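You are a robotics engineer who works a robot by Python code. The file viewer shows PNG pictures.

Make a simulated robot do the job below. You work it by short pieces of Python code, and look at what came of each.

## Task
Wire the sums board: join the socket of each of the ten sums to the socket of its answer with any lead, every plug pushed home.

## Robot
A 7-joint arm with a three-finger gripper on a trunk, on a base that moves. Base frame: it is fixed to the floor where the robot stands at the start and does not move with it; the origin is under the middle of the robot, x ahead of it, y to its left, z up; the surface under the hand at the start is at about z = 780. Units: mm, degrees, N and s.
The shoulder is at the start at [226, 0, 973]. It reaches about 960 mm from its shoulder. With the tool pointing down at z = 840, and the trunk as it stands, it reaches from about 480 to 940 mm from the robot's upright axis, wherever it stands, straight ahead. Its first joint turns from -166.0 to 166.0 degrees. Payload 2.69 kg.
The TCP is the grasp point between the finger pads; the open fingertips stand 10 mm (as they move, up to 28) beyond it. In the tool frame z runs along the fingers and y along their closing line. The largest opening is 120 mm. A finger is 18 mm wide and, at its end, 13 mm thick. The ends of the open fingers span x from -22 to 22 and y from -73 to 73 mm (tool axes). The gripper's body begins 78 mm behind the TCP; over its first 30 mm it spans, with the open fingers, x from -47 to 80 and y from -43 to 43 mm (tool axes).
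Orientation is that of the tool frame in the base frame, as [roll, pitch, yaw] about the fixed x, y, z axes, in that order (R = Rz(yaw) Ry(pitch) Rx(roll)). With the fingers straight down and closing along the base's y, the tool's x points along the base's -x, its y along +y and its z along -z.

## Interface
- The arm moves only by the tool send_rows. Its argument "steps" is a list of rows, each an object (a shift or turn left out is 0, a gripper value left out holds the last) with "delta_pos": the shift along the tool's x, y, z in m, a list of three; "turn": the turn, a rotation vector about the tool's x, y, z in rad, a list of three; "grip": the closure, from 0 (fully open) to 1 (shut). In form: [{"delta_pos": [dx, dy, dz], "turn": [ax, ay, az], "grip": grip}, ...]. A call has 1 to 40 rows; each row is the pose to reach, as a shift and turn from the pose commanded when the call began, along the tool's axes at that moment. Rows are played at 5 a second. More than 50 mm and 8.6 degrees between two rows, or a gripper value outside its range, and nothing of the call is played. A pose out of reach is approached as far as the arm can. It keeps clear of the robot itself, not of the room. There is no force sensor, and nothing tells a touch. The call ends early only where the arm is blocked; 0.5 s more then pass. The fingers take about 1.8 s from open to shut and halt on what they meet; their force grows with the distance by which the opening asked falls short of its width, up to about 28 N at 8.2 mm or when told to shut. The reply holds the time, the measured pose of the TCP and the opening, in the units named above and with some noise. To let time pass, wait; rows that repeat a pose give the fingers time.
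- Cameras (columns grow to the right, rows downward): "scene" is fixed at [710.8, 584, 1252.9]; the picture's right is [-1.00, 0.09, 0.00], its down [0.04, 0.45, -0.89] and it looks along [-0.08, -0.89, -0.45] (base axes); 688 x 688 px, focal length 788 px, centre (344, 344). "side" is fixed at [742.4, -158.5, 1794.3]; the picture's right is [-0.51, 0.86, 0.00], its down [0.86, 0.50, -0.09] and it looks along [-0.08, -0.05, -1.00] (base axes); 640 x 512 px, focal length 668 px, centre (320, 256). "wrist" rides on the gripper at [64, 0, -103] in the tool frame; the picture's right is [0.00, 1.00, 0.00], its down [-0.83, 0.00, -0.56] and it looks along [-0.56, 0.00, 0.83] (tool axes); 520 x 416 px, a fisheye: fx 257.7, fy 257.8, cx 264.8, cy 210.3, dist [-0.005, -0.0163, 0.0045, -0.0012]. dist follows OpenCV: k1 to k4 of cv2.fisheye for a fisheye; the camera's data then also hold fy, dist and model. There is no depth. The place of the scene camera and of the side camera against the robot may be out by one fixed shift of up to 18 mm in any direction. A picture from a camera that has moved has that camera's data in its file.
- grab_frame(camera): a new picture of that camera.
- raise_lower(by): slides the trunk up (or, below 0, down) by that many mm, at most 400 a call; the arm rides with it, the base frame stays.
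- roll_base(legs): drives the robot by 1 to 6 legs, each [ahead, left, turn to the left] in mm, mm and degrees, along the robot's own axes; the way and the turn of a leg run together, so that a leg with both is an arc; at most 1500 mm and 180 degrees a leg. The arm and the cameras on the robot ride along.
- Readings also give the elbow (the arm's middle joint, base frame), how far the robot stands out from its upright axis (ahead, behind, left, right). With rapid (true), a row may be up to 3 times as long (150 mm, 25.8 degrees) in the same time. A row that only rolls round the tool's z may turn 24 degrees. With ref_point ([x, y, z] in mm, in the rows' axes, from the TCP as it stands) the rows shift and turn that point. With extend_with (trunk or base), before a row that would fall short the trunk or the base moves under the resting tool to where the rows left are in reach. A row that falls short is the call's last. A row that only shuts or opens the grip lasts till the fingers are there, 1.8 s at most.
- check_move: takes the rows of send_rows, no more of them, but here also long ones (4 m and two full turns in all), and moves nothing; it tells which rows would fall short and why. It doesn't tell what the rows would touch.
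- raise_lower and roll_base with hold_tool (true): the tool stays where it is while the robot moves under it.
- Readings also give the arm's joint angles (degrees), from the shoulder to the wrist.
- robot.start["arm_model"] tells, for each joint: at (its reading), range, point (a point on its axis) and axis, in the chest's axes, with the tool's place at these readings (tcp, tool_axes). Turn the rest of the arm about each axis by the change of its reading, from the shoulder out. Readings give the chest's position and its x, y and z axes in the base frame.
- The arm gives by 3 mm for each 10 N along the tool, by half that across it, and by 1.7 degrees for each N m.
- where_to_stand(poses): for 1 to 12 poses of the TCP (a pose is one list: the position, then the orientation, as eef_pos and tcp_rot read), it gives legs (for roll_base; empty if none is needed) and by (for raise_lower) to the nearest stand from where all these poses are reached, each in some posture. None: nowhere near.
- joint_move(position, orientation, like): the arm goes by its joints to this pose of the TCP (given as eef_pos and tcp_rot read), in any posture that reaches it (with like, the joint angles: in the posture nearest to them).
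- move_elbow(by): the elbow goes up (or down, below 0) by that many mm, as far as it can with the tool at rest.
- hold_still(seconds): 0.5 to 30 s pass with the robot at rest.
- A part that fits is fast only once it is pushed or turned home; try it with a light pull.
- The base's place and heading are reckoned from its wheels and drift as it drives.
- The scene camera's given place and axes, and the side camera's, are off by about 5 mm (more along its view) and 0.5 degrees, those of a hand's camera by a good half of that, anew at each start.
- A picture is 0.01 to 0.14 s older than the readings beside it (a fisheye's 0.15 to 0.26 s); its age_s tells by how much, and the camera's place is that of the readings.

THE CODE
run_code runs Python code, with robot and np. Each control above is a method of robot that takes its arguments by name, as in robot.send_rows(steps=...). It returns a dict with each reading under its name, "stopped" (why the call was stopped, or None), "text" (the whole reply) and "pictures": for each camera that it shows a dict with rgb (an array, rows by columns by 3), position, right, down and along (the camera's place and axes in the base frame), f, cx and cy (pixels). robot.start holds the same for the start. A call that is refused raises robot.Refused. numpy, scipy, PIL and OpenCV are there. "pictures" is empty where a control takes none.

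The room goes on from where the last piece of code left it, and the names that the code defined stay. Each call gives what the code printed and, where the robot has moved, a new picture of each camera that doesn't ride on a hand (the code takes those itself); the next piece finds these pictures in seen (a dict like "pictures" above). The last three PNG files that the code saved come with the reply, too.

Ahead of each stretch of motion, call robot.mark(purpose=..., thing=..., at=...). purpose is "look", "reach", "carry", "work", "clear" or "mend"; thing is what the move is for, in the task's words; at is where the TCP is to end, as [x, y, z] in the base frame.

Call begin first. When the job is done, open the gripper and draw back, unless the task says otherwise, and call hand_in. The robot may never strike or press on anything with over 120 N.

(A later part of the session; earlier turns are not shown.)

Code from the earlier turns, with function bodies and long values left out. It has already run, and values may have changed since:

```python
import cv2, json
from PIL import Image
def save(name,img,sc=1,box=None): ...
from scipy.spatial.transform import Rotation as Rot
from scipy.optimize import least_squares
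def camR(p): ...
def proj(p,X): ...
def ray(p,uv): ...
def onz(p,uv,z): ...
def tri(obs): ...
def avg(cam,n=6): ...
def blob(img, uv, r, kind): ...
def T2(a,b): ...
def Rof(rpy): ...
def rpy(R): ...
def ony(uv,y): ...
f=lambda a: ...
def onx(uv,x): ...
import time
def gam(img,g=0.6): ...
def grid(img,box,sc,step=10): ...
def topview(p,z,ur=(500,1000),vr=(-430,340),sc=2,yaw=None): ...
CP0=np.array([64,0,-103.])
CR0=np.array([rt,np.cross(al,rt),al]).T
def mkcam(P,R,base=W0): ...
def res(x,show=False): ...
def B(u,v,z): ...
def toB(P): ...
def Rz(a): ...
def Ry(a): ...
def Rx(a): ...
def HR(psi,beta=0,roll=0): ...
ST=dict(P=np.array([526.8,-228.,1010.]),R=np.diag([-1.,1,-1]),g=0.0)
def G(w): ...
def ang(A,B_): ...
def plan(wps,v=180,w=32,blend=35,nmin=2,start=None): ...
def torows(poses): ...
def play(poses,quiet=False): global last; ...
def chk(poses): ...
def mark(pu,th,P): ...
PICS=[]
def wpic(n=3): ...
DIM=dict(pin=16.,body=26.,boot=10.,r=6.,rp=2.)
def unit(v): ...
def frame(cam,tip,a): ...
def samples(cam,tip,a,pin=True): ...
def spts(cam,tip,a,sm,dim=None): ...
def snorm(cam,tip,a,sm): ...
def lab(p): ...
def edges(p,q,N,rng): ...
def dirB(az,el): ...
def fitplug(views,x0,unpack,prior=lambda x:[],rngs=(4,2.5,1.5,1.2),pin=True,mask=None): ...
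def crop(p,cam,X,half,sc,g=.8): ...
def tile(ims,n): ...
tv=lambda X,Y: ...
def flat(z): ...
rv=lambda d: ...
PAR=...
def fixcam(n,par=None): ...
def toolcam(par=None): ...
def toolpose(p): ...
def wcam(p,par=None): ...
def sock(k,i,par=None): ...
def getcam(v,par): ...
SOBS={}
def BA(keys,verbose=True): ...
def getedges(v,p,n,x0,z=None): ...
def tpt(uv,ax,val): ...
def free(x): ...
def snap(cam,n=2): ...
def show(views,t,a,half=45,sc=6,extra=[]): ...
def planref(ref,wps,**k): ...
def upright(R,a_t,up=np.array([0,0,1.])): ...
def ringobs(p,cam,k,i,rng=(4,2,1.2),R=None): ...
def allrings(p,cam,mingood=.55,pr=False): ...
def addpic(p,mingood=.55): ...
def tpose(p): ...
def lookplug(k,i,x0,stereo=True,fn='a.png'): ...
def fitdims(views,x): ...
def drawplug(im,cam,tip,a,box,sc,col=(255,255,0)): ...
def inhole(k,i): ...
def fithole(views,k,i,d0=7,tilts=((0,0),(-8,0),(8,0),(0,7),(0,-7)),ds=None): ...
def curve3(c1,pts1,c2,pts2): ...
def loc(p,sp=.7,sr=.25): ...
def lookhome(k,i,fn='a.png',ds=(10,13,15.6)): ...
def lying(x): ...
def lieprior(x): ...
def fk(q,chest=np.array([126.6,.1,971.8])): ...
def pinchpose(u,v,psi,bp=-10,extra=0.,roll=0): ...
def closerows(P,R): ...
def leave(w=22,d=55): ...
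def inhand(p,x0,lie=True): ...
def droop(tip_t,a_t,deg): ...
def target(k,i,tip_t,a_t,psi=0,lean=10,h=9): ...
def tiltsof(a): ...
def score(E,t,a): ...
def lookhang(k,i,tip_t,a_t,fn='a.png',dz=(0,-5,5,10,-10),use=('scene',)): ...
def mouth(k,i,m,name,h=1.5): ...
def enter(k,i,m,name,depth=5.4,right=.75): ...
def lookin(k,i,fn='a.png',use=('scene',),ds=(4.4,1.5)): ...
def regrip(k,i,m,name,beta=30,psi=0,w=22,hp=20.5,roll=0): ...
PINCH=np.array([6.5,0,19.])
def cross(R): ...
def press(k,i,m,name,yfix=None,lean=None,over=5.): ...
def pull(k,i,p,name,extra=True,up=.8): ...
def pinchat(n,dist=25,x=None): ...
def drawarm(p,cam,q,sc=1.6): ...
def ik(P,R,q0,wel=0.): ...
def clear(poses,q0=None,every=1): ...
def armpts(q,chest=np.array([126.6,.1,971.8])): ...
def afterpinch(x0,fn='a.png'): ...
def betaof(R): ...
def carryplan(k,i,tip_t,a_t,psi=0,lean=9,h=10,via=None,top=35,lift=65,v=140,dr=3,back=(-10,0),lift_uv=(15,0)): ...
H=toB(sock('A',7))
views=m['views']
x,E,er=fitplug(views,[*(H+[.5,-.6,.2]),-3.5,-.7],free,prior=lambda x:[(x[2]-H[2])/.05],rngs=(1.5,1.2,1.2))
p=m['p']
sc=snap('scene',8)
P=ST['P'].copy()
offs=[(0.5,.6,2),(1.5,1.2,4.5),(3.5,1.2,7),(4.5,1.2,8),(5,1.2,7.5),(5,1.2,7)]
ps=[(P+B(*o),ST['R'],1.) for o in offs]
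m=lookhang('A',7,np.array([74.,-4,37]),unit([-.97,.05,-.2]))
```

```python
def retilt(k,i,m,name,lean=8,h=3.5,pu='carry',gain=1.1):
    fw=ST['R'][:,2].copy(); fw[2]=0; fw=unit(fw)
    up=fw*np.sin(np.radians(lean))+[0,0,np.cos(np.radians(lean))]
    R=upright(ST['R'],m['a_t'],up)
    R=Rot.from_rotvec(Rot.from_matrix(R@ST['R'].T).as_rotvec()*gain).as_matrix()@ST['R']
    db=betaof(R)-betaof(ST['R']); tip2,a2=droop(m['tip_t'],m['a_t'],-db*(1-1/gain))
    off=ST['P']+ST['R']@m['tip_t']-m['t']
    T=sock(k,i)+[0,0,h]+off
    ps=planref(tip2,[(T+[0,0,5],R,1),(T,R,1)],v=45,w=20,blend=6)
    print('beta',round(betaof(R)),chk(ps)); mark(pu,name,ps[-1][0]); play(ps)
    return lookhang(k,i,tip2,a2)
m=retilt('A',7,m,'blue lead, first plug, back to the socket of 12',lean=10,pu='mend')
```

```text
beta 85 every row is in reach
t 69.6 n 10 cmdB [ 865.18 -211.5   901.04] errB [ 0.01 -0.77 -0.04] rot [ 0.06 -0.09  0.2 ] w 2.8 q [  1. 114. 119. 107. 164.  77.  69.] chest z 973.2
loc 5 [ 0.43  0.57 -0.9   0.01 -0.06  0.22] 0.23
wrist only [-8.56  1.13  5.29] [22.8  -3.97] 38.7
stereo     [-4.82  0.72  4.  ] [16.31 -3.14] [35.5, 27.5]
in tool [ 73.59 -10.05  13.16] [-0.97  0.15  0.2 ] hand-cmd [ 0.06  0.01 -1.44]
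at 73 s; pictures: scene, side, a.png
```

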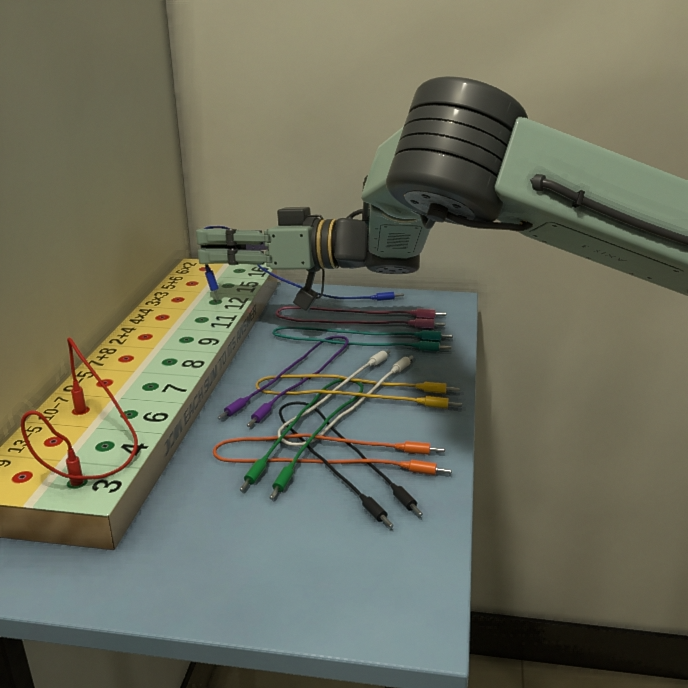

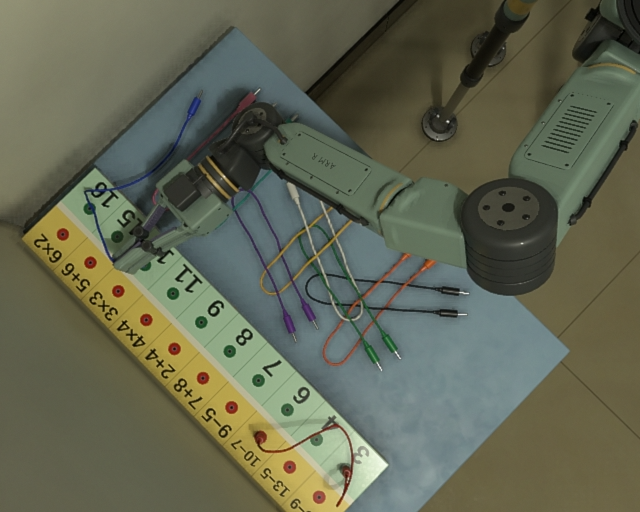

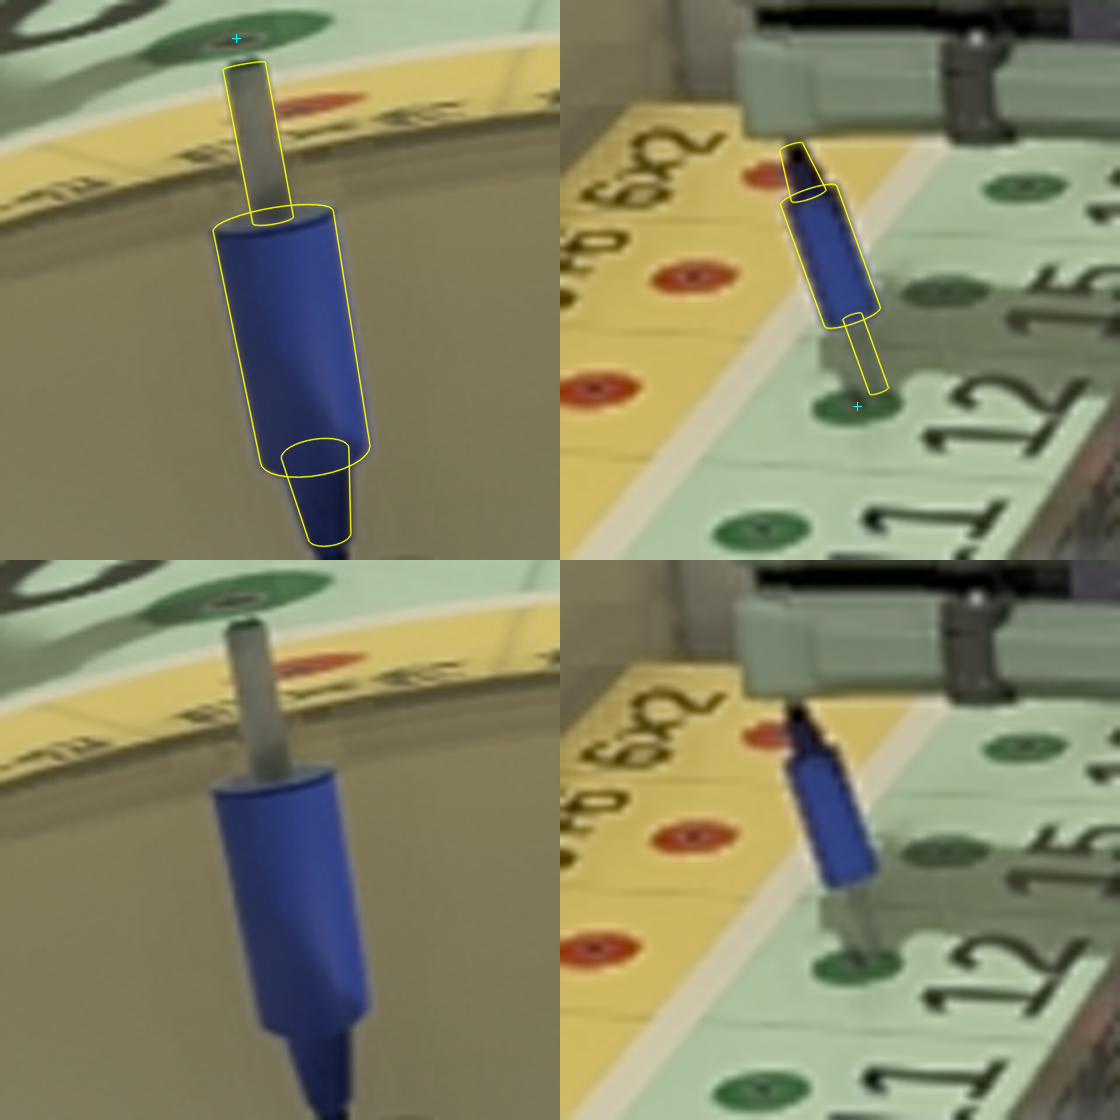

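```python
def fit2(views,x0,unpack=free,prior=lambda x:[],rngs=(1.5,1.2,1.2),pinw=1.):
    "stereo fit; each view has its own apparent size, so depth comes from the second view and not from size"
    n=len(x0); x=np.r_[x0,np.zeros(3*len(views))]
    dm=lambda y,j:dict(pin=DIM['pin'],body=DIM['body']+y[n+3*j+1],r=DIM['r']+y[n+3*j],rp=DIM['rp']+y[n+3*j+2])
    for rg in rngs:
        tip,a=unpack(x[:n]); E=[]
        for cam,p in views:
            sm=samples(cam,tip,a,True); q,N=snorm(cam,tip,a,sm)
            e,g=edges(p,q,N,rg); wr=cam.get('model')
            w=np.clip(g/6,0,1)*np.array([(1 if k[3]=='side' else .4) if k[0]=='b' else (.6 if wr else .3)*pinw for k in sm])*(.6 if wr else 1)
            E.append((cam,sm,e,N,w))
        def rs(y):
            t,a=unpack(y[:n])
            return np.concatenate([w*((proj(cam,spts(cam,t,a,sm,dm(y,j)))-e)*N).sum(1)/.25 for j,(cam,sm,e,N,w) in enumerate(E)]+[y[n:]/.5,np.array(prior(y[:n]),float)])
        o=least_squares(rs,x,loss='cauchy',f_scale=1.5); x=o.x
    t,a=unpack(x[:n]); sc_=[round(float((np.clip(w*3,0,1)*np.exp(-.5*(((proj(cam,spts(cam,t,a,sm,dm(x,j)))-e)*N).sum(1)/.4)**2)).sum()),1) for j,(cam,sm,e,N,w) in enumerate(E)]
    return x[:n],sc_,x[n:]
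H=toB(sock('A',7))
print(fit2(m['views'],[*toB(m['t']),*tiltsof(m['a'])])[0][:5]-np.r_[H,0,0])
def lookhang(k,i,tip_t,a_t,fn='a.png',dz=(0,-5,5,10,-10,-15,15),use=('scene',)):
    p=wpic(3); addpic(p); loc(p,1.2,.25); cw=wcam(p); Pm,Rm=tpose(p); H=toB(sock(k,i)); best=None
    piv=np.array([14.,0,22])
    for d in dz:
      for dy in (0,-4,4):
        M=Rz(dy)@Ry(-d); t0=Pm+Rm@(piv+M@(tip_t-piv)); a0=Rm@M@a_t
        x,E,er=fitplug([(cw,p)],[*toB(t0),*tiltsof(a0)],free); sc_=score(E,*free(x))[0]
        if best is None or sc_>best[0]: best=(sc_,x)
      if best[0]>36: break
    x=best[1]; print('wrist only',x[:3]-H,x[3:],best[0])
    oth=[(fixcam(n),snap(n,5)) for n in use]; views=[(cw,p)]+oth; xs=x
    if oth:
        best=None; t,a=free(x); c=t+30*a; rd=unit(c-cw['position'])
        for dr in (0,-2,2):
          for dl in (0,-4):
            a2=free([0,0,0,x[3]+dl,x[4]])[1]
            x2,sc_,nu=fit2(views,[*toB(c+dr*rd-30*a2),x[3]+dl,x[4]])
            if best is None or sum(sc_)>sum(best[0]): best=(sc_,x2,nu)
        xs=best[1]; print('stereo    ',xs[:3]-H,xs[3:],best[0],best[2])
    t,a=free(xs); print('in tool',(t-Pm)@Rm,a@Rm,'hand-cmd',toB(Pm-ST['P']))
    panel(views,t,a,k,i,fn)
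    return dict(p=p,t=t,a=a,tip_t=(t-Pm)@Rm,a_t=a@Rm,tw=free(x)[0],aw=free(x)[1],views=views)
def panel(views,t,a,k,i,fn):
    top=[];bot=[]
    for cam,q in views:
        px=np.linalg.norm(proj(cam,t+20*a+frame(cam,t,a)[0])-proj(cam,t+20*a)); h=int(36*px); s2=230/h
        im,box=crop(q,cam,t+20*a,h,s2,.7); bot.append(im.copy()); drawplug(im,cam,t,a,box,s2)
        c=(proj(cam,sock(k,i))[0]-box[:2]+.5)*s2-.5; cv2.drawMarker(im,tuple(int(round(z)) for z in c),(0,255,255),cv2.MARKER_CROSS,9,1); top.append(im)
    Image.fromarray(tile([z for pr in zip(top,bot) for z in pr],4)).save(fn)
def mouth(k,i,m,name,h=1.6,pu='carry'):
    d=sock(k,i)+[0,0,h]-m['t']-np.r_[m['a'][:2],0]*1.5; Pt=ST['P']+d
    mark(pu,name,Pt)
    play(plan([(ST['P']+d*[.9,.9,.3],None,1),(Pt,None,1)],v=30,nmin=4))
    return lookhang(k,i,m['tip_t'],m['a_t'])
x=fit2(m['views'],[*toB(m['t']),*tiltsof(m['a'])])[0]; m['t'],m['a']=free(x)
m=mouth('A',7,m,'blue lead, first plug, to the socket of 12')
```

```text
[-4.21  0.64  3.79 14.92 -2.93]
t 74.3 n 4 cmdB [ 869.01 -212.07  898.86] errB [-0.4   0.17  0.44] rot [-0.05 -0.09  0.  ] w 2.8 q [  1. 114. 119. 106. 164.  76.  69.] chest z 973.2
loc 5 [ 0.27  1.56 -1.18  0.01 -0.11  0.04] 0.1
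wrist only [-4.49  1.53  3.33] [21.65 -3.88] 39.3
stereo     [-0.85  1.11  2.33] [15.32 -3.03] [39.7, 38.3] [ 0.06 -0.29 -0.02 -0.42 -0.64  0.3 ]
in tool [ 73.46 -10.    13.65] [-0.97  0.15  0.18] hand-cmd [-0.41  1.09 -1.01]
at 79 s; pictures: scene, side, a.png
```

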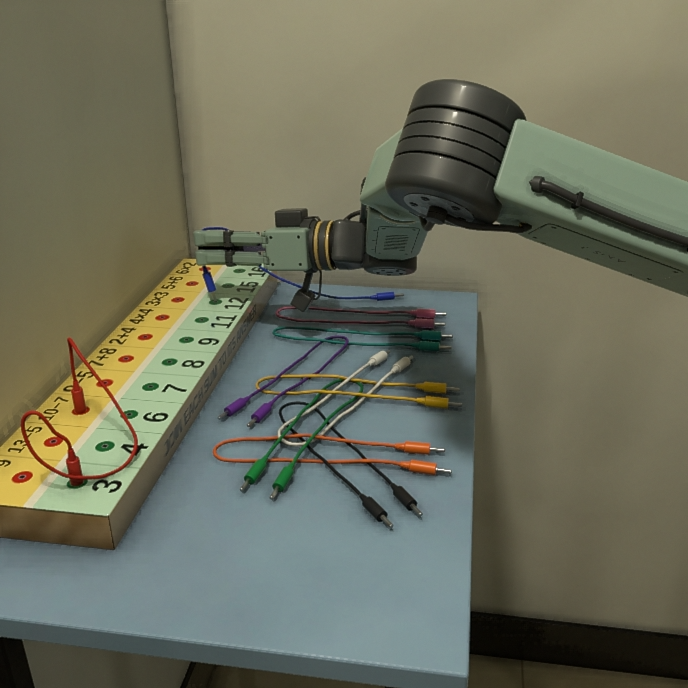

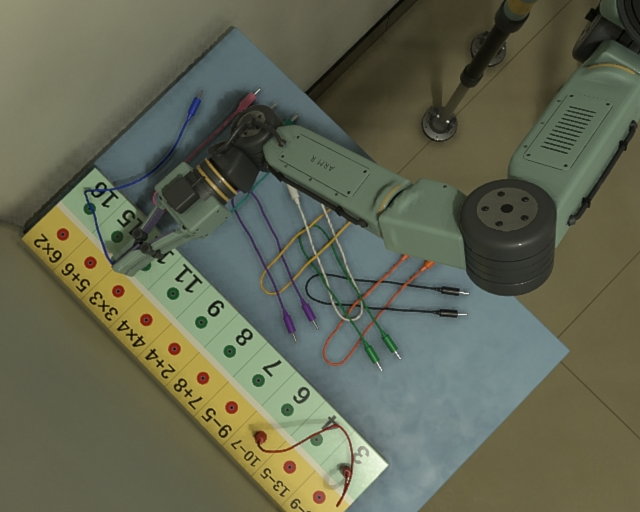

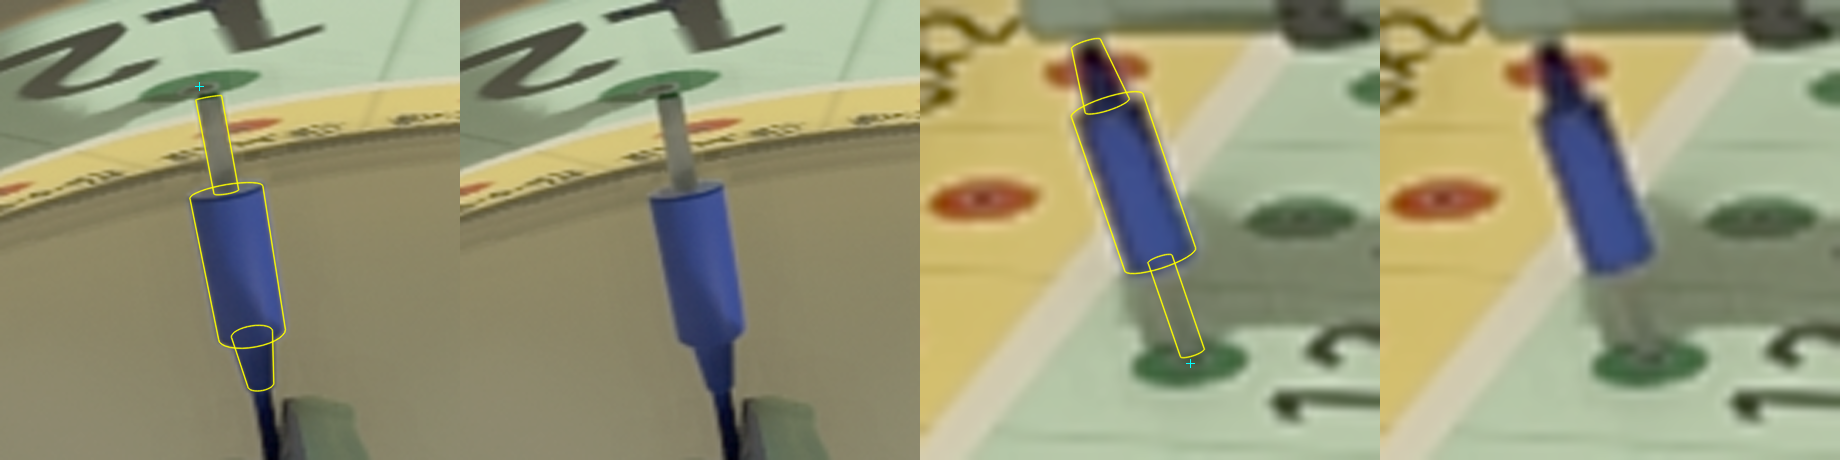

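```python
cw=wcam(m['p'])
for j in range(6):
    t0=time.time(); q=robot.grab_frame(camera='wrist')['pictures']['wrist']; dt=time.time()-t0
    o=[ringobs(q,cw,*ki)[0]-proj(cw,sock(*ki))[0] for ki in (('A',7),('A',6))]
    Rr=camR(q)@CR0.T
    print(round(dt,2),q['age_s'],np.array(o).ravel(),toB(q['position']-Rr@CP0-ST['P']))
    time.sleep(.7)
```

```text
2.46 0.183 [-0.14  0.09 -0.11  0.03] [-0.43 -1.46  0.24]
0.95 0.183 [-0.11  0.09 -0.11  0.04] [-0.43 -1.46  0.24]
0.97 0.183 [-0.14  0.07 -0.09  0.02] [-0.43 -1.46  0.24]
0.91 0.183 [-0.07  0.07 -0.14  0.02] [-0.43 -1.46  0.24]
0.96 0.183 [-0.08  0.06 -0.13  0.03] [-0.43 -1.46  0.24]
0.86 0.183 [-0.09  0.06 -0.11  0.03] [-0.43 -1.46  0.24]
at 79 s; pictures: none, as the robot has not moved
```

```python
prev=None
for q in PICS:
    Rr=camR(q)@CR0.T; c=toB(q['position']-q['Rc']@CP0-q['Pc']); e=toB(q['Pe']-q['Pc'])
    lo=toB(wcam(q)['position']-q['Rc']@(CP0+PAR['he'][:3])-q['Pc']) if q.get('id') in SOBS else np.full(3,np.nan)
    ro=toB(np.degrees(Rot.from_matrix(Rr@q['Rc'].T).as_rotvec()))
    ro2=toB(np.degrees(Rot.from_matrix(camR(wcam(q))@camR(toolcam()).T@q['Rc'].T).as_rotvec()))
    print(toB(q['Pc']).round(1),'cam',c.round(1),ro.round(2),'eef',e.round(1),'pic',lo.round(1),ro2.round(2),'pic-cam',(lo-c).round(1))
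```

```text
[ 567.1  -88.9 1010. ] cam [ 0.1 -1.3 -0.2] [-0.08 -0.02  0.24] eef [-0.7  1.2  0.6] pic [-0.8  0.   0.4] [ 0.05 -0.18  0.07] pic-cam [-1.   1.4  0.6]
[618. 297. 863.] cam [ 0.1 -0.2  0.8] [0.11 0.12 0.35] eef [-1.1  0.7 -0.3] pic [nan nan nan] [-0.03  0.15  0.14] pic-cam [nan nan nan]
[620.5 297.4 805.3] cam [-1.1 -2.3  2.5] [ 0.03 -0.13  0.2 ] eef [0.1 0.2 1. ] pic [nan nan nan] [-0.   -0.05  0.13] pic-cam [nan nan nan]
[880.1 202.7 940. ] cam [-0.9 -2.7 -0.5] [-0.24  0.09  0.25] eef [ 0.4 -0.8 -2.3] pic [nan nan nan] [-0.08  0.03  0.12] pic-cam [nan nan nan]
[880.1 202.7 940. ] cam [-0.9 -2.7 -0.5] [-0.24  0.09  0.25] eef [ 0.4 -0.8 -2.3] pic [-0.3 -1.  -1. ] [-0.06  0.03  0.13] pic-cam [ 0.6  1.8 -0.5]
[857.2 203.8 919.3] cam [ 1.1 -1.   0.2] [-0.23 -0.03  0.01] eef [ 0.6 -0.7 -0.6] pic [ 0.7 -1.  -0.4] [ 0.   -0.01  0.07] pic-cam [-0.5 -0.  -0.7]
[865.8 204.7 908. ] cam [ 1.  -0.7 -0.4] [-0.12  0.03 -0.07] eef [1.1 0.5 0.2] pic [ 0.3  0.  -1.1] [ 0.09 -0.01 -0.07] pic-cam [-0.7  0.8 -0.7]
[861.3 204.2 897. ] cam [-1.  -0.8 -0.7] [-0.11 -0.09 -0.1 ] eef [-0.3  0.1  0.4] pic [ 0.1 -1.3 -0.7] [ 0.06 -0.19  0.05] pic-cam [ 1.1 -0.5 -0. ]
[866.3 207.2 897. ] cam [-0.1 -2.2  0.3] [-0.13 -0.04 -0.09] eef [ 0.9 -1.4 -0.7] pic [ 0.3 -1.2 -0.3] [ 0.05 -0.09  0.06] pic-cam [ 0.4  1.1 -0.7]
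[871.5 203.1 867.3] cam [-0.1 -1.3  0.6] [-0.05 -0.17  0.22] eef [ 0.2 -0.3 -0.4] pic [-1.1 -0.7 -0.5] [-0.1  -0.75  0.08] pic-cam [-0.9  0.7 -1.1]
[871.5 203.6 853.3] cam [-1.1 -0.6  6.2] [ 0.15 -0.44  0.36] eef [-0.3  0.1  5.2] pic [-1.  -0.6  6.6] [ 0.18 -0.34  0.13] pic-cam [0.  0.  0.4]
[871.5 203.6 853.3] cam [-1.1 -0.6  6.2] [ 0.15 -0.44  0.36] eef [-0.3  0.1  5.2] pic [-1.2 -0.6  6.6] [ 0.21 -0.37  0.16] pic-cam [-0.2 -0.   0.4]
[870.  203.4 859.5] cam [ 0.8 -0.6  3.9] [-0.12 -0.56  0.28] eef [1.3 0.2 3.5] pic [-1.2 -0.4  5.5] [-0.08 -0.69  0.19] pic-cam [-2.   0.3  1.6]
[872.2 203.4 859.5] cam [-0.7 -0.7  3.9] [-0.15 -0.23  0.37] eef [-0.9 -0.2  4.8] pic [-2.8 -0.4  3.8] [-0.09 -0.4   0.23] pic-cam [-2.1  0.2 -0.1]
[872.4 203.4 857. ] cam [-1.5 -1.2  4.7] [-0.06 -0.24  0.45] eef [-0.9 -0.2  6.8] pic [-2.2 -0.5  6.1] [ 0.04 -0.31  0.26] pic-cam [-0.8  0.8  1.4]
[870.6 203.4 864.3] cam [ 0.3 -1.  -2.7] [-0.1  -0.29  0.37] eef [ 0.8 -0.3 -0.5] pic [-0.5 -0.7 -1.4] [ 0.16 -0.4   0.3 ] pic-cam [-0.8  0.3  1.3]
[669.3 216.4 810.4] cam [-0.8 -1.9  0.9] [-0.12 -0.12  0.37] eef [-1.1 -0.8  0.6] pic [nan nan nan] [-0.06 -0.1   0.12] pic-cam [nan nan nan]
[922.   86.8 919.5] cam [ 0.9 -0.6 -0.6] [-0.43  0.03 -0.05] eef [1.3 0.2 0. ] pic [ 0.2  0.7 -0.8] [-0.24  0.13 -0.11] pic-cam [-0.7  1.3 -0.2]
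[913.2  92.1 911.6] cam [-0.8 -0.3  0.1] [-0.41 -0.02 -0.05] eef [-0.6  0.7 -0.4] pic [-0.8  0.6 -0.9] [-0.28 -0.06 -0.08] pic-cam [ 0.   0.9 -1. ]
[911.7  89.5 904.2] cam [-0.  -1.6 -0. ] [-0.48 -0.09 -0.09] eef [ 0.5 -0.8 -0.6] pic [-0.4  0.7 -0.7] [-0.26 -0.15 -0.09] pic-cam [-0.4  2.3 -0.6]
[926.3  85.5 873. ] cam [-0.3 -1.7  0. ] [-0.06  0.07  0.12] eef [-0.8 -0.6  0.2] pic [-1.5 -0.8 -1.5] [-0.28 -0.44 -0.07] pic-cam [-1.2  0.9 -1.6]
[925.7  86.5 856. ] cam [-1.9 -0.6  3.8] [-0.37 -0.12  0.06] eef [-1.8  0.5  3.2] pic [-2.6  0.1  5.4] [-0.29 -0.29 -0.06] pic-cam [-0.7  0.7  1.6]
[923.6  86.2 862.7] cam [ 0.6 -2.2 -1.3] [-0.19  0.    0.26] eef [ 0.4  0.5 -3.6] pic [-0.2 -0.5 -1.9] [-0.08 -0.15  0.11] pic-cam [-0.8  1.8 -0.6]
[ 647.8 -323.9  808.2] cam [-2.9 -0.7  0.8] [-0.04 -0.24  0.25] eef [-1.1  0.7  0.8] pic [nan nan nan] [-0.09 -0.21  0.08] pic-cam [nan nan nan]
[ 871.4 -209.3  912.9] cam [-0.8 -1.9 -2.2] [-0.25 -0.11  0.21] eef [-1.1  0.1 -2. ] pic [-2.2  1.  -2.2] [-0.03 -0.19  0.12] pic-cam [-1.4  2.9 -0. ]
[ 864.2 -209.1  899.8] cam [ 0.4 -2.2 -1.4] [-0.18 -0.16  0.07] eef [ 0.7  0.1 -0.9] pic [ 0.4  0.5 -1.5] [-0.05 -0.25  0.13] pic-cam [-0.   2.8 -0.1]
[ 869.2 -207.9  906.8] cam [-0.7 -0.8 -0.6] [-0.26 -0.16  0.15] eef [ 0.1  0.9 -0.4] pic [-0.2  1.  -0.8] [-0.01 -0.2   0.14] pic-cam [ 0.6  1.8 -0.2]
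[ 865.2 -211.5  901. ] cam [-0.6 -1.4 -1.7] [-0.29 -0.06 -0.04] eef [ 0.  -0.8 -0. ] pic [ 0.1 -0.5 -1.6] [-0.05 -0.1   0.27] pic-cam [0.7 0.8 0.1]
[ 869.  -212.1  898.9] cam [-0.4 -1.7 -0.1] [-0.4  -0.12 -0.09] eef [-0.4  0.2  0.4] pic [-0.3  1.  -1.4] [-0.11 -0.17  0.01] pic-cam [ 0.1  2.7 -1.2]
at 79 s; pictures: none, as the robot has not moved
```

```python
def dip(k,i,m,name,depth=2.,pu='carry',aim=1.2,fix=(0,0)):
    d=sock(k,i)-m['t']-np.r_[m['a'][:2],0]*aim+B(fix[0],fix[1],0); P=ST['P'].copy(); lat=np.r_[d[:2],0]; h=-d[2]; ps=[]
    n=max(2,int(np.ceil((h-.8)/4))+1)
    for j in range(1,n+1):
        f=j/n; ps.append((P+lat*min(1,1-(1-f)**2.5+.1)-[0,0,max(h-.8,0)*(f*f*(3-2*f)*.5+.5*f*f)],ST['R'],1.))
    for z in (-.5,-depth): ps.append((P+lat+[0,0,z-h]-np.r_[m['a'][:2],0]*max(0,-z-.5)*1.5,ST['R'],1.))
    mark(pu,name,ps[-1][0]); play(ps)
    return lookdip(k,i,m)
def lookdip(k,i,m,fn='a.png',use=('scene',)):
    p=wpic(2); addpic(p); loc(p,1.2,.25); cw=wcam(p); H=toB(sock(k,i)); views=[(cw,p)]+[(fixcam(n),snap(n,3)) for n in use]
    tl=np.array(tiltsof(m['a'])); best=None
    mask=lambda q,sm:np.array([1. if z[0]=='b' else 0. for z in sm])
    for z in (-2,0,-4):
        for dl in ((0,0),(-7,0),(-14,0),(-5,5),(-5,-5)):
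            x,E,er=fitplug([(cw,p)],[*(H+[0,0,z]),*(tl+dl)],free,prior=lambda x:[(x[0]-H[0])/1.],rngs=(4,2,1.2),mask=mask); sc_=score(E,*free(x))[0]
            if best is None or sc_>best[0]: best=(sc_,x)
        if best[0]>27: break
    x=best[1]; best=None; t,a=free(x); c=t+30*a; rd=unit(c-cw['position'])
    for dr in (0,-2,2):
        x2,sc_,nu=fit2(views,[*toB(t+dr*rd),*x[3:]],pinw=0.)
        if best is None or sum(sc_)>sum(best[0]): best=(sc_,x2,nu)
    x=best[1]; t,a=free(x); s0=(sock(k,i)[2]-t[2])/a[2]; cr=toB(t+a*max(s0,0)-sock(k,i))
    print('tip',x[:3]-H,'lean',x[3:],'at the surface',cr[:2],best[0])
    Pm,Rm=tpose(p); panel(views,t,a,k,i,fn)
    return dict(p=p,t=t,a=a,tip_t=(t-Pm)@Rm,a_t=a@Rm,views=views,x=np.r_[s0,x[3:],cr[:2]])
m1=dip('A',7,m,'blue lead, first plug, into the socket of 12')
```

```text
t 80.6 n 4 cmdB [ 868.95 -213.01  894.53] errB [ 1.5   0.75 -1.03] rot [-0.02 -0.17 -0.01] w 2.8 q [  2. 115. 121. 106. 164.  76.  67.] chest z 971.4
loc 3 [ 1.07  1.12 -1.12  0.09 -0.05  0.66] 0.06
tip [-0.07 -0.24 -2.34] lean [14.29 -1.16] at the surface [ 0.53 -0.29] [26.5, 33.8]
at 81 s; pictures: scene, side, a.png
```

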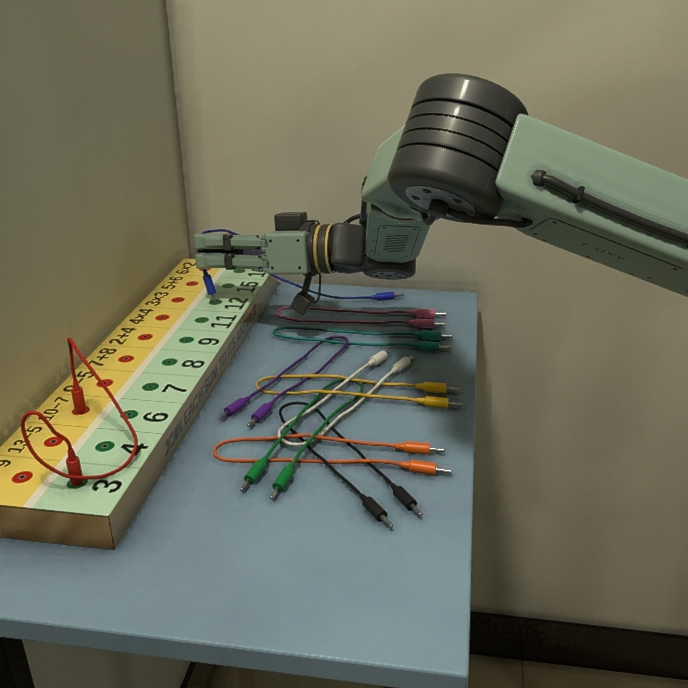

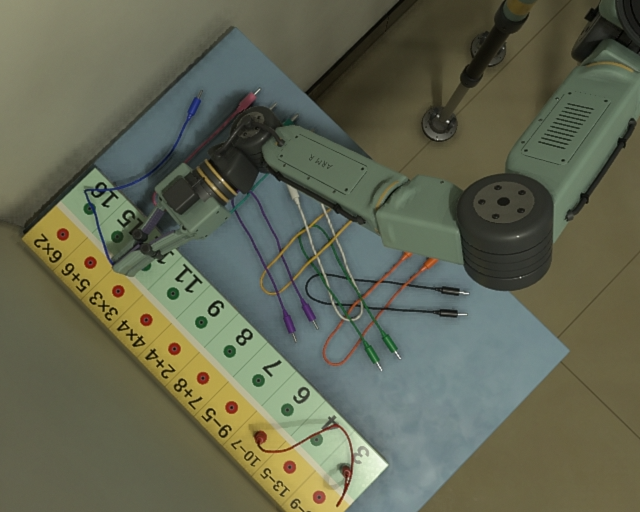

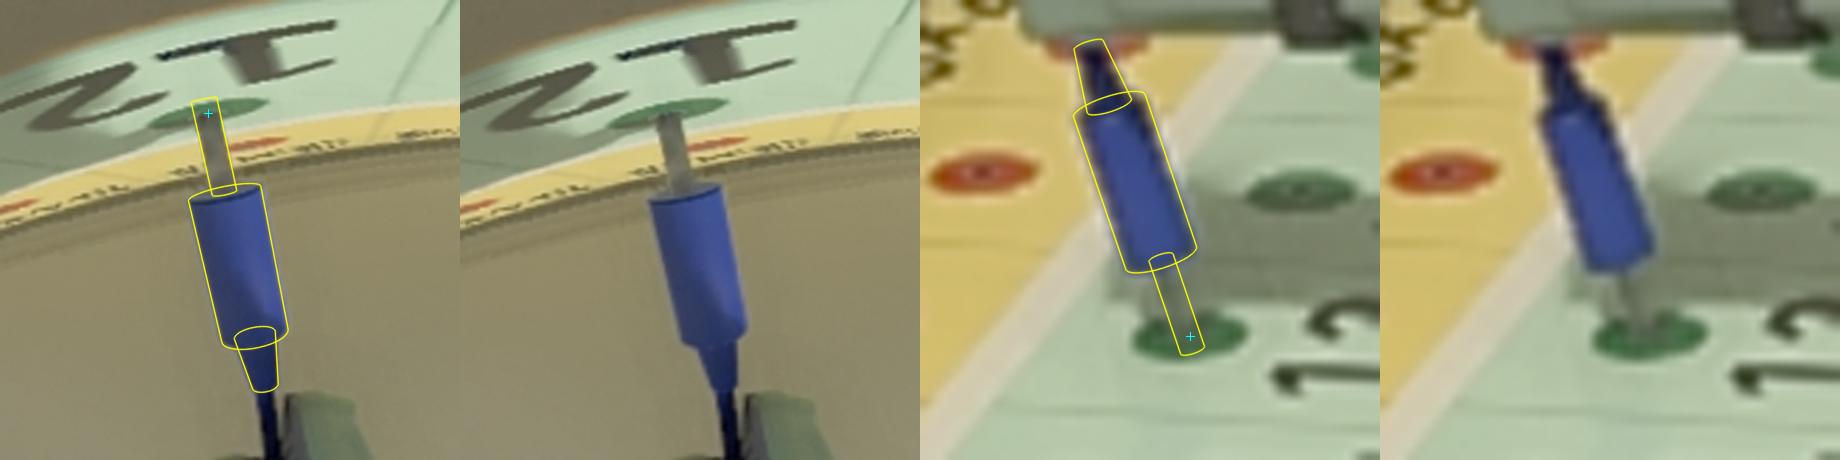

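```python
def rightup(k,i,m,name,right=.85,to=5.2):
    P=ST['P'].copy(); sh=-np.r_[m['a'][:2],0]*47*right; dz=max(0,to-m['x'][0]-47*(1-m['a'][2])*.7)
    n=3 if np.linalg.norm(sh)<6 else 4
    ps=[(P+sh*f-[0,0,dz*min(1,f*1.15)],ST['R'],1.) for f in np.linspace(0,1,n+1)[1:]]
    mark('carry',name,ps[-1][0]); play(ps)
    return lookin(k,i)
def lookin(k,i,fn='a.png',use=('scene',),ds=(3.8,1.),tilts=((0,0),(-8,0),(8,0),(0,7),(0,-7)),pr=None):
    p=wpic(2); addpic(p); loc(p,1.2,.25); cw=wcam(p); views=[(cw,p)]+[(fixcam(n),snap(n,3)) for n in use]
    x,q_=fithole(views[:1],k,i,ds=ds,tilts=tilts); best=None
    for dl in (0,4,-4):
        x2,sc_,nu=fit2(views,x+[0,dl,0,0,0],inhole(k,i),prior=lambda x:[x[3]/.3,x[4]/.3]+([] if pr is None else [(x[0]-pr)/.3]),pinw=0.)
        if best is None or sum(sc_)>sum(best[0]): best=(sc_,x2)
    x=best[1]; print('in hole: depth,tilts,offset',x,best[0])
    t,a=inhole(k,i)(x); Pm,Rm=tpose(p); print('hole in tool',(sock(k,i)-Pm)@Rm,'hand-cmd',toB(Pm-ST['P']))
    panel(views,t,a,k,i,fn)
    return dict(p=p,t=t,a=a,x=x,views=views)
m=rightup('A',7,m1,'blue lead, first plug, into the socket of 12')
```

```text
t 81.8 n 4 cmdB [ 859.09 -212.22  892.76] errB [-0.36  0.97 -0.16] rot [-0.03 -0.13 -0.1 ] w 2.8 q [  2. 115. 120. 108. 164.  77.  67.] chest z 971.3
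loc 2 [ 1.61  0.66 -1.42  0.03 -0.04 -0.02] 0.01
in hole: depth,tilts,offset [ 3.81  0.18 -0.66 -0.04 -0.23] [29.2, 33.3]
hole in tool [68.62 -9.77 22.33] hand-cmd [ 1.44  1.45 -1.26]
at 82 s; pictures: scene, side, a.png
```

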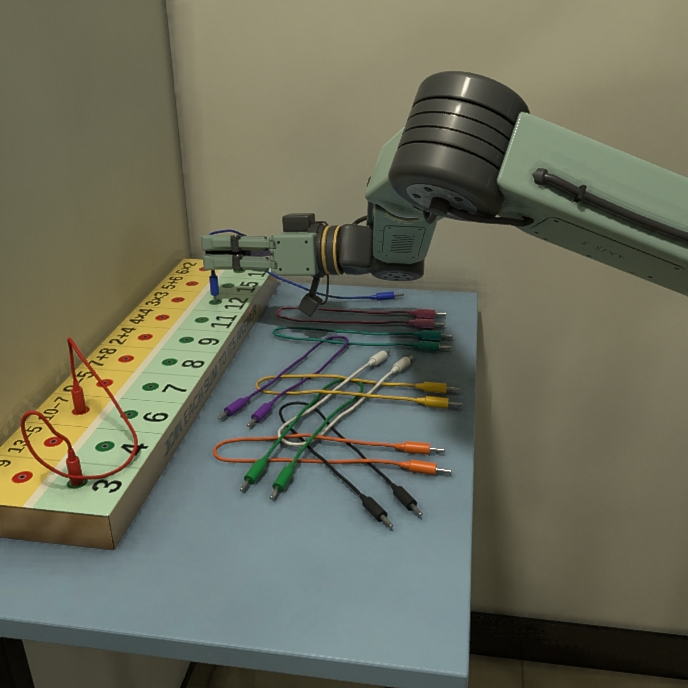

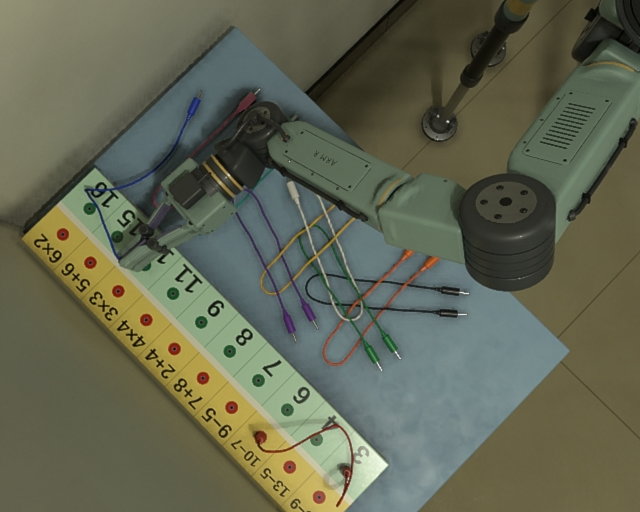

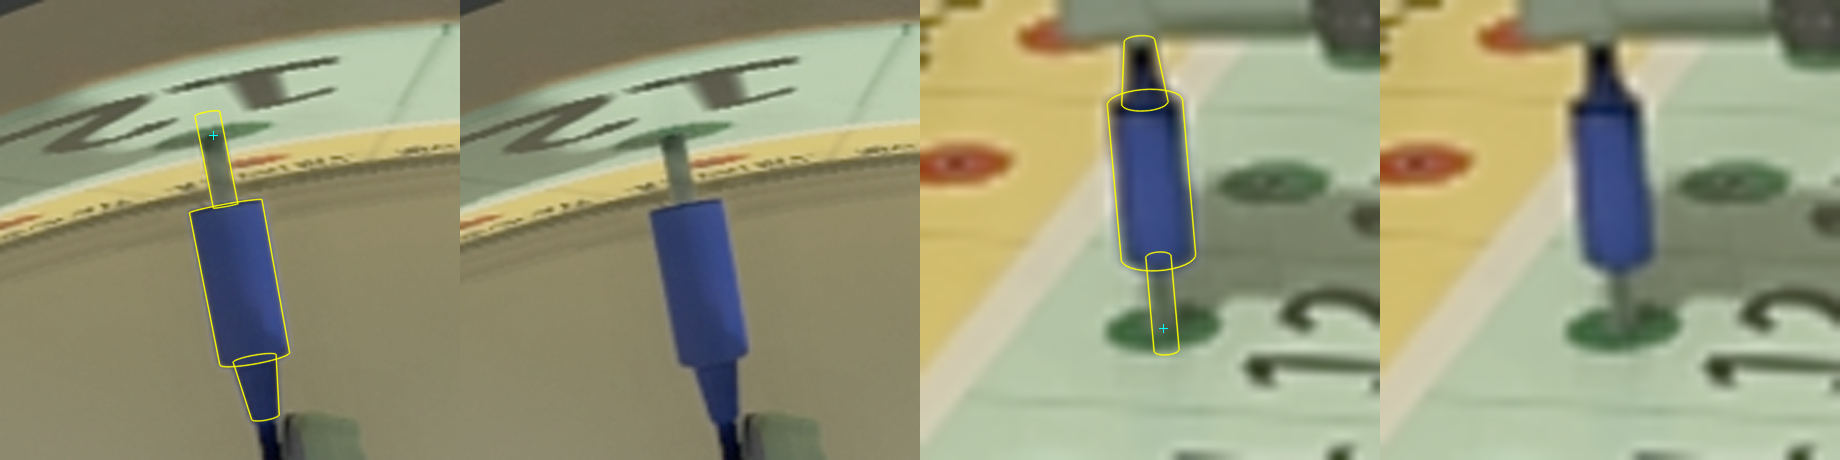

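```python
def regrip(k,i,m,name,beta=25,psi=0,w=22,hp=20.,roll=0):
    Rg=HR(psi,beta,roll); gap=DIM['pin']-m['x'][0]
    off=ST['P']-tpose(m['p'])[0]; off[0:2]=np.clip(off[:2],-1.5,1.5)*.6; off[2]=0
    ps=[(ST['P'],ST['R'],G(12))]
    mv=planref(PINCH,[(sock(k,i)+off+[0,0,gap+hp],Rg,G(w))],v=60,w=36)
    ps+=[(P,R,G(min(w,17+5*j))) for j,(P,R,g) in enumerate(mv)]
    ps+=[(ps[-1][0],ps[-1][1],G(w-4))]
    print(chk(ps)); mark('reach',name+': grip its body',ps[-1][0]); play(ps)
    return lookin(k,i,use=(),ds=(3.6,),pr=min(m['x'][0],3.8))
m=regrip('A',7,m,'blue lead, first plug',psi=-5)
save('b.png',gam(m['p']['rgb'],.8),2)
```

```text
every row is in reach
t 85.6 n 15 cmdB [ 874.04 -209.24  872.35] errB [-0.6  -0.17 -0.05] rot [-0.19 -0.08 -0.19] w 18.0 q [  2. 106.  94.  73.  95.  77. 123.] chest z 972.9
loc 12 [-0.79  1.34  0.66 -0.06 -0.08 -0.07] 0.08
in hole: depth,tilts,offset [3.76 8.97 3.62 0.04 0.22] [26.1]
hole in tool [18.49  0.51 49.12] hand-cmd [-1.34  0.65  0.54]
at 86 s; pictures: scene, side, a.png, b.png
```

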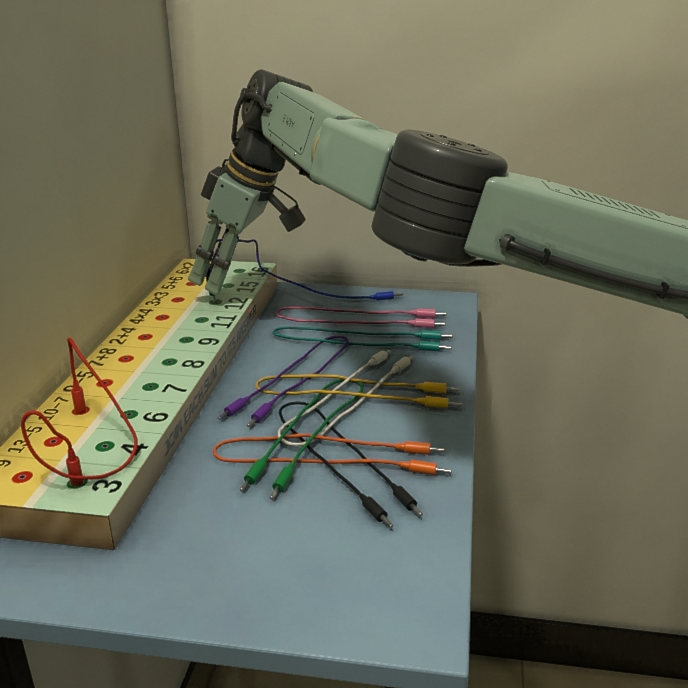

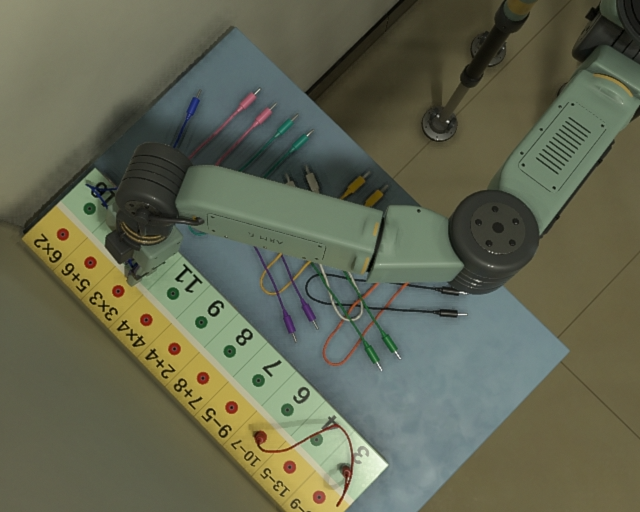

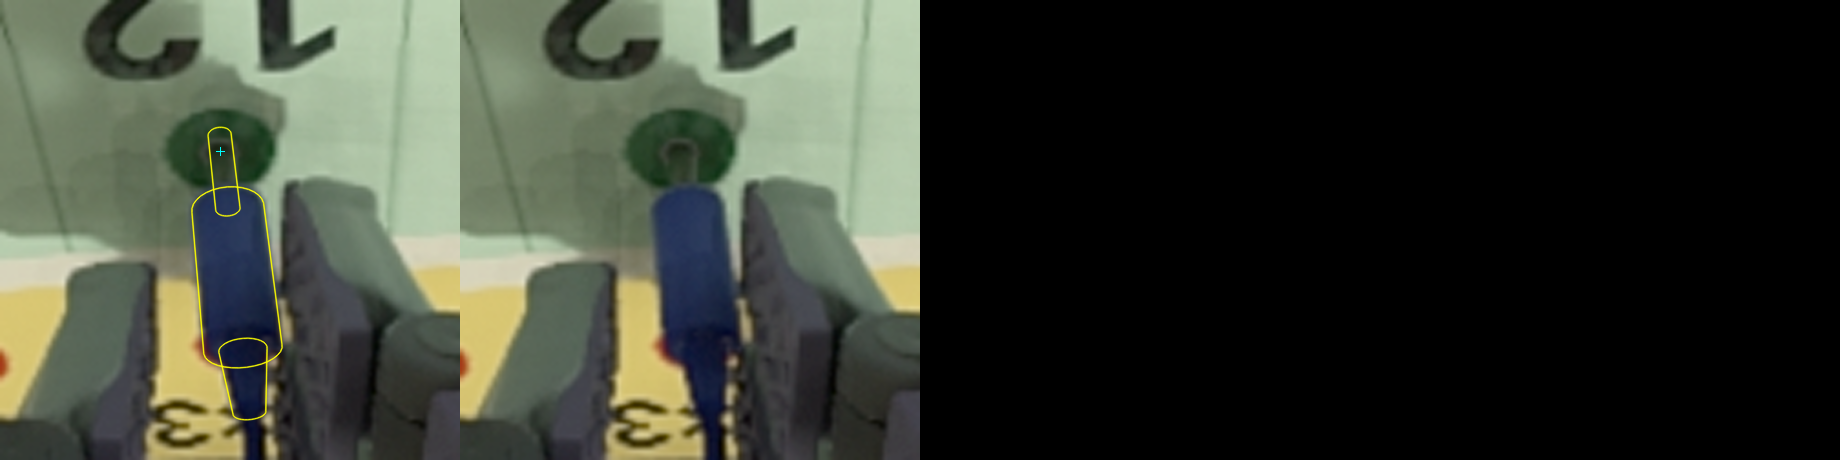

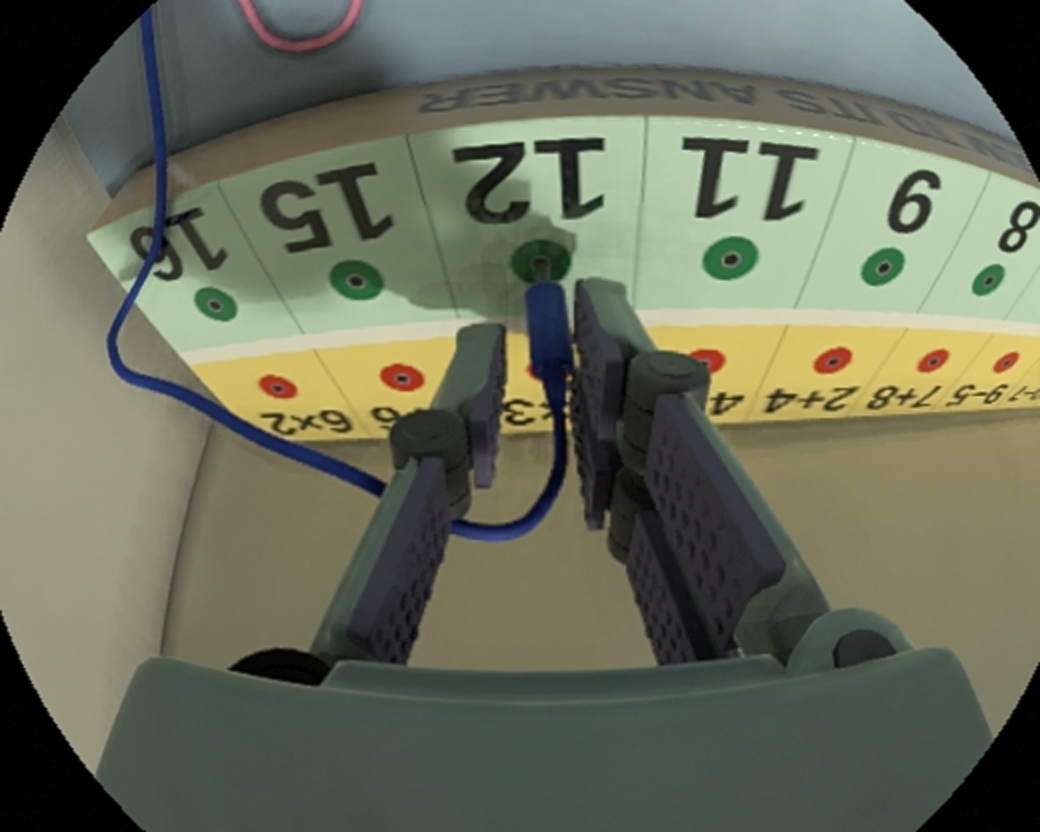

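```python
def press(k,i,m,name,over=6.5,lean=None,hp=20.):
    Hh=sock(k,i); Pm,Rm=tpose(m['p']); R=ST['R']; y=R[:,1]
    fw=unit(np.cross(y,[0,0,1.])); fw=fw*np.sign(fw@R[:,2]) if abs(fw@R[:,2])>.05 else fw*np.sign(-fw@R[:,0])
    l=np.degrees(np.arcsin(m['a']@fw)) if lean is None else lean
    gap=DIM['pin']-m['x'][0]
    want=Hh+(gap+hp)*(fw*np.sin(np.radians(l))+[0,0,np.cos(np.radians(l))])
    d=want-(Pm+Rm@PINCH); P=ST['P']+d; Hc=Hh+(ST['P']-Pm)
    ax=np.cross([0,0,1.],fw); gap-=.5
    ps=[(ST['P']+d*.7,R,G(15)),(P,R,G(11)),(P,R,G(4)),(P,R,G(4))]
    tot=gap+over
    steps=((.04,.5),(.12,1),(.32,1),(.54,1),(.74,1),(.9,1),(1,1),(1,1)) if abs(l)>4 else ((.08,.7),(.3,1),(.54,1),(.74,1),(.9,1),(1,1),(1,1))
    for f,fl in steps:
        M=Rot.from_rotvec(ax*np.radians(-l*fl)).as_matrix(); dd=tot*f; defl=max(min(dd*.3,2.5),dd-gap)
        ps.append((Hc+M@(P-Hc)-[0,0,dd]-cross(M@R)*defl,M@R,G(4)))
    print('shift',toB(d),'lean',round(l,1),'gap',round(gap,1))
    mark('work','press home '+name,ps[-1][0]); play(ps)
    return lookhome(k,i)
def lookhome(k,i,fn='a.png',ds=(15.2,13,10)):
    p=wpic(3); addpic(p); loc(p,3); cw=wcam(p); Pm,Rm=tpose(p)
    print('hand vs cmd',toB(Pm-ST['P']),'hole in tool',(sock(k,i)-Pm)@Rm)
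    f=inhole(k,i); best=None
    for d in ds:
        x,E,er=fitplug([(cw,p)],[d,0,0,0,0],f,prior=lambda x:[x[1]/.5,x[2]/.7,x[3]/.1,x[4]/.15],mask=lambda q,sm:np.array([(1. if m[3]=='cap' else .3) if m[0]=='b' else 0. for m in sm]))
        t,a=f(x); cam,sm,e,N,w=E[0]; r_=((proj(cam,spts(cam,t,a,sm))-e)*N).sum(1); sc_=(w*np.exp(-.5*(r_/.4)**2)).sum()
        if best is None or sc_>best[0]: best=(sc_,x)
    x=best[1]; t,a=f(x); print('GAP',round(DIM['pin']-x[0],2),x[1:],round(best[0],1))
    im,box=crop(p,cw,sock(k,i)+[0,0,12],38,6,.6); im2=im.copy(); drawplug(im,cw,*f([DIM['pin']-.4,0,0,0,0]),box,6)
    Image.fromarray(np.hstack([im2,im])).save(fn); return p,x
p,x=press('A',7,m,'the blue plug in the socket of 12',lean=8)
```

```text
shift [ 6.42 -0.14 -0.81] lean 8 gap 11.4
t 88.9 n 12 cmdB [ 875.03 -208.91  853.49] errB [-2.83 -0.51 11.31] rot [-0.13 -0.49 -0.26] w 12.0 q [ -1. 106.  96.  82. 103.  71. 114.] chest z 973.7
loc 6 [-1.19  1.76  4.5  -0.   -0.26 -0.02] 0.05
hand vs cmd [-3.44  0.74 11.98] hole in tool [20.4   0.04 40.34]
GAP 7.96 [-0.06 -0.47  1.57 -0.26] 18.1
at 89 s; pictures: scene, side, a.png
```

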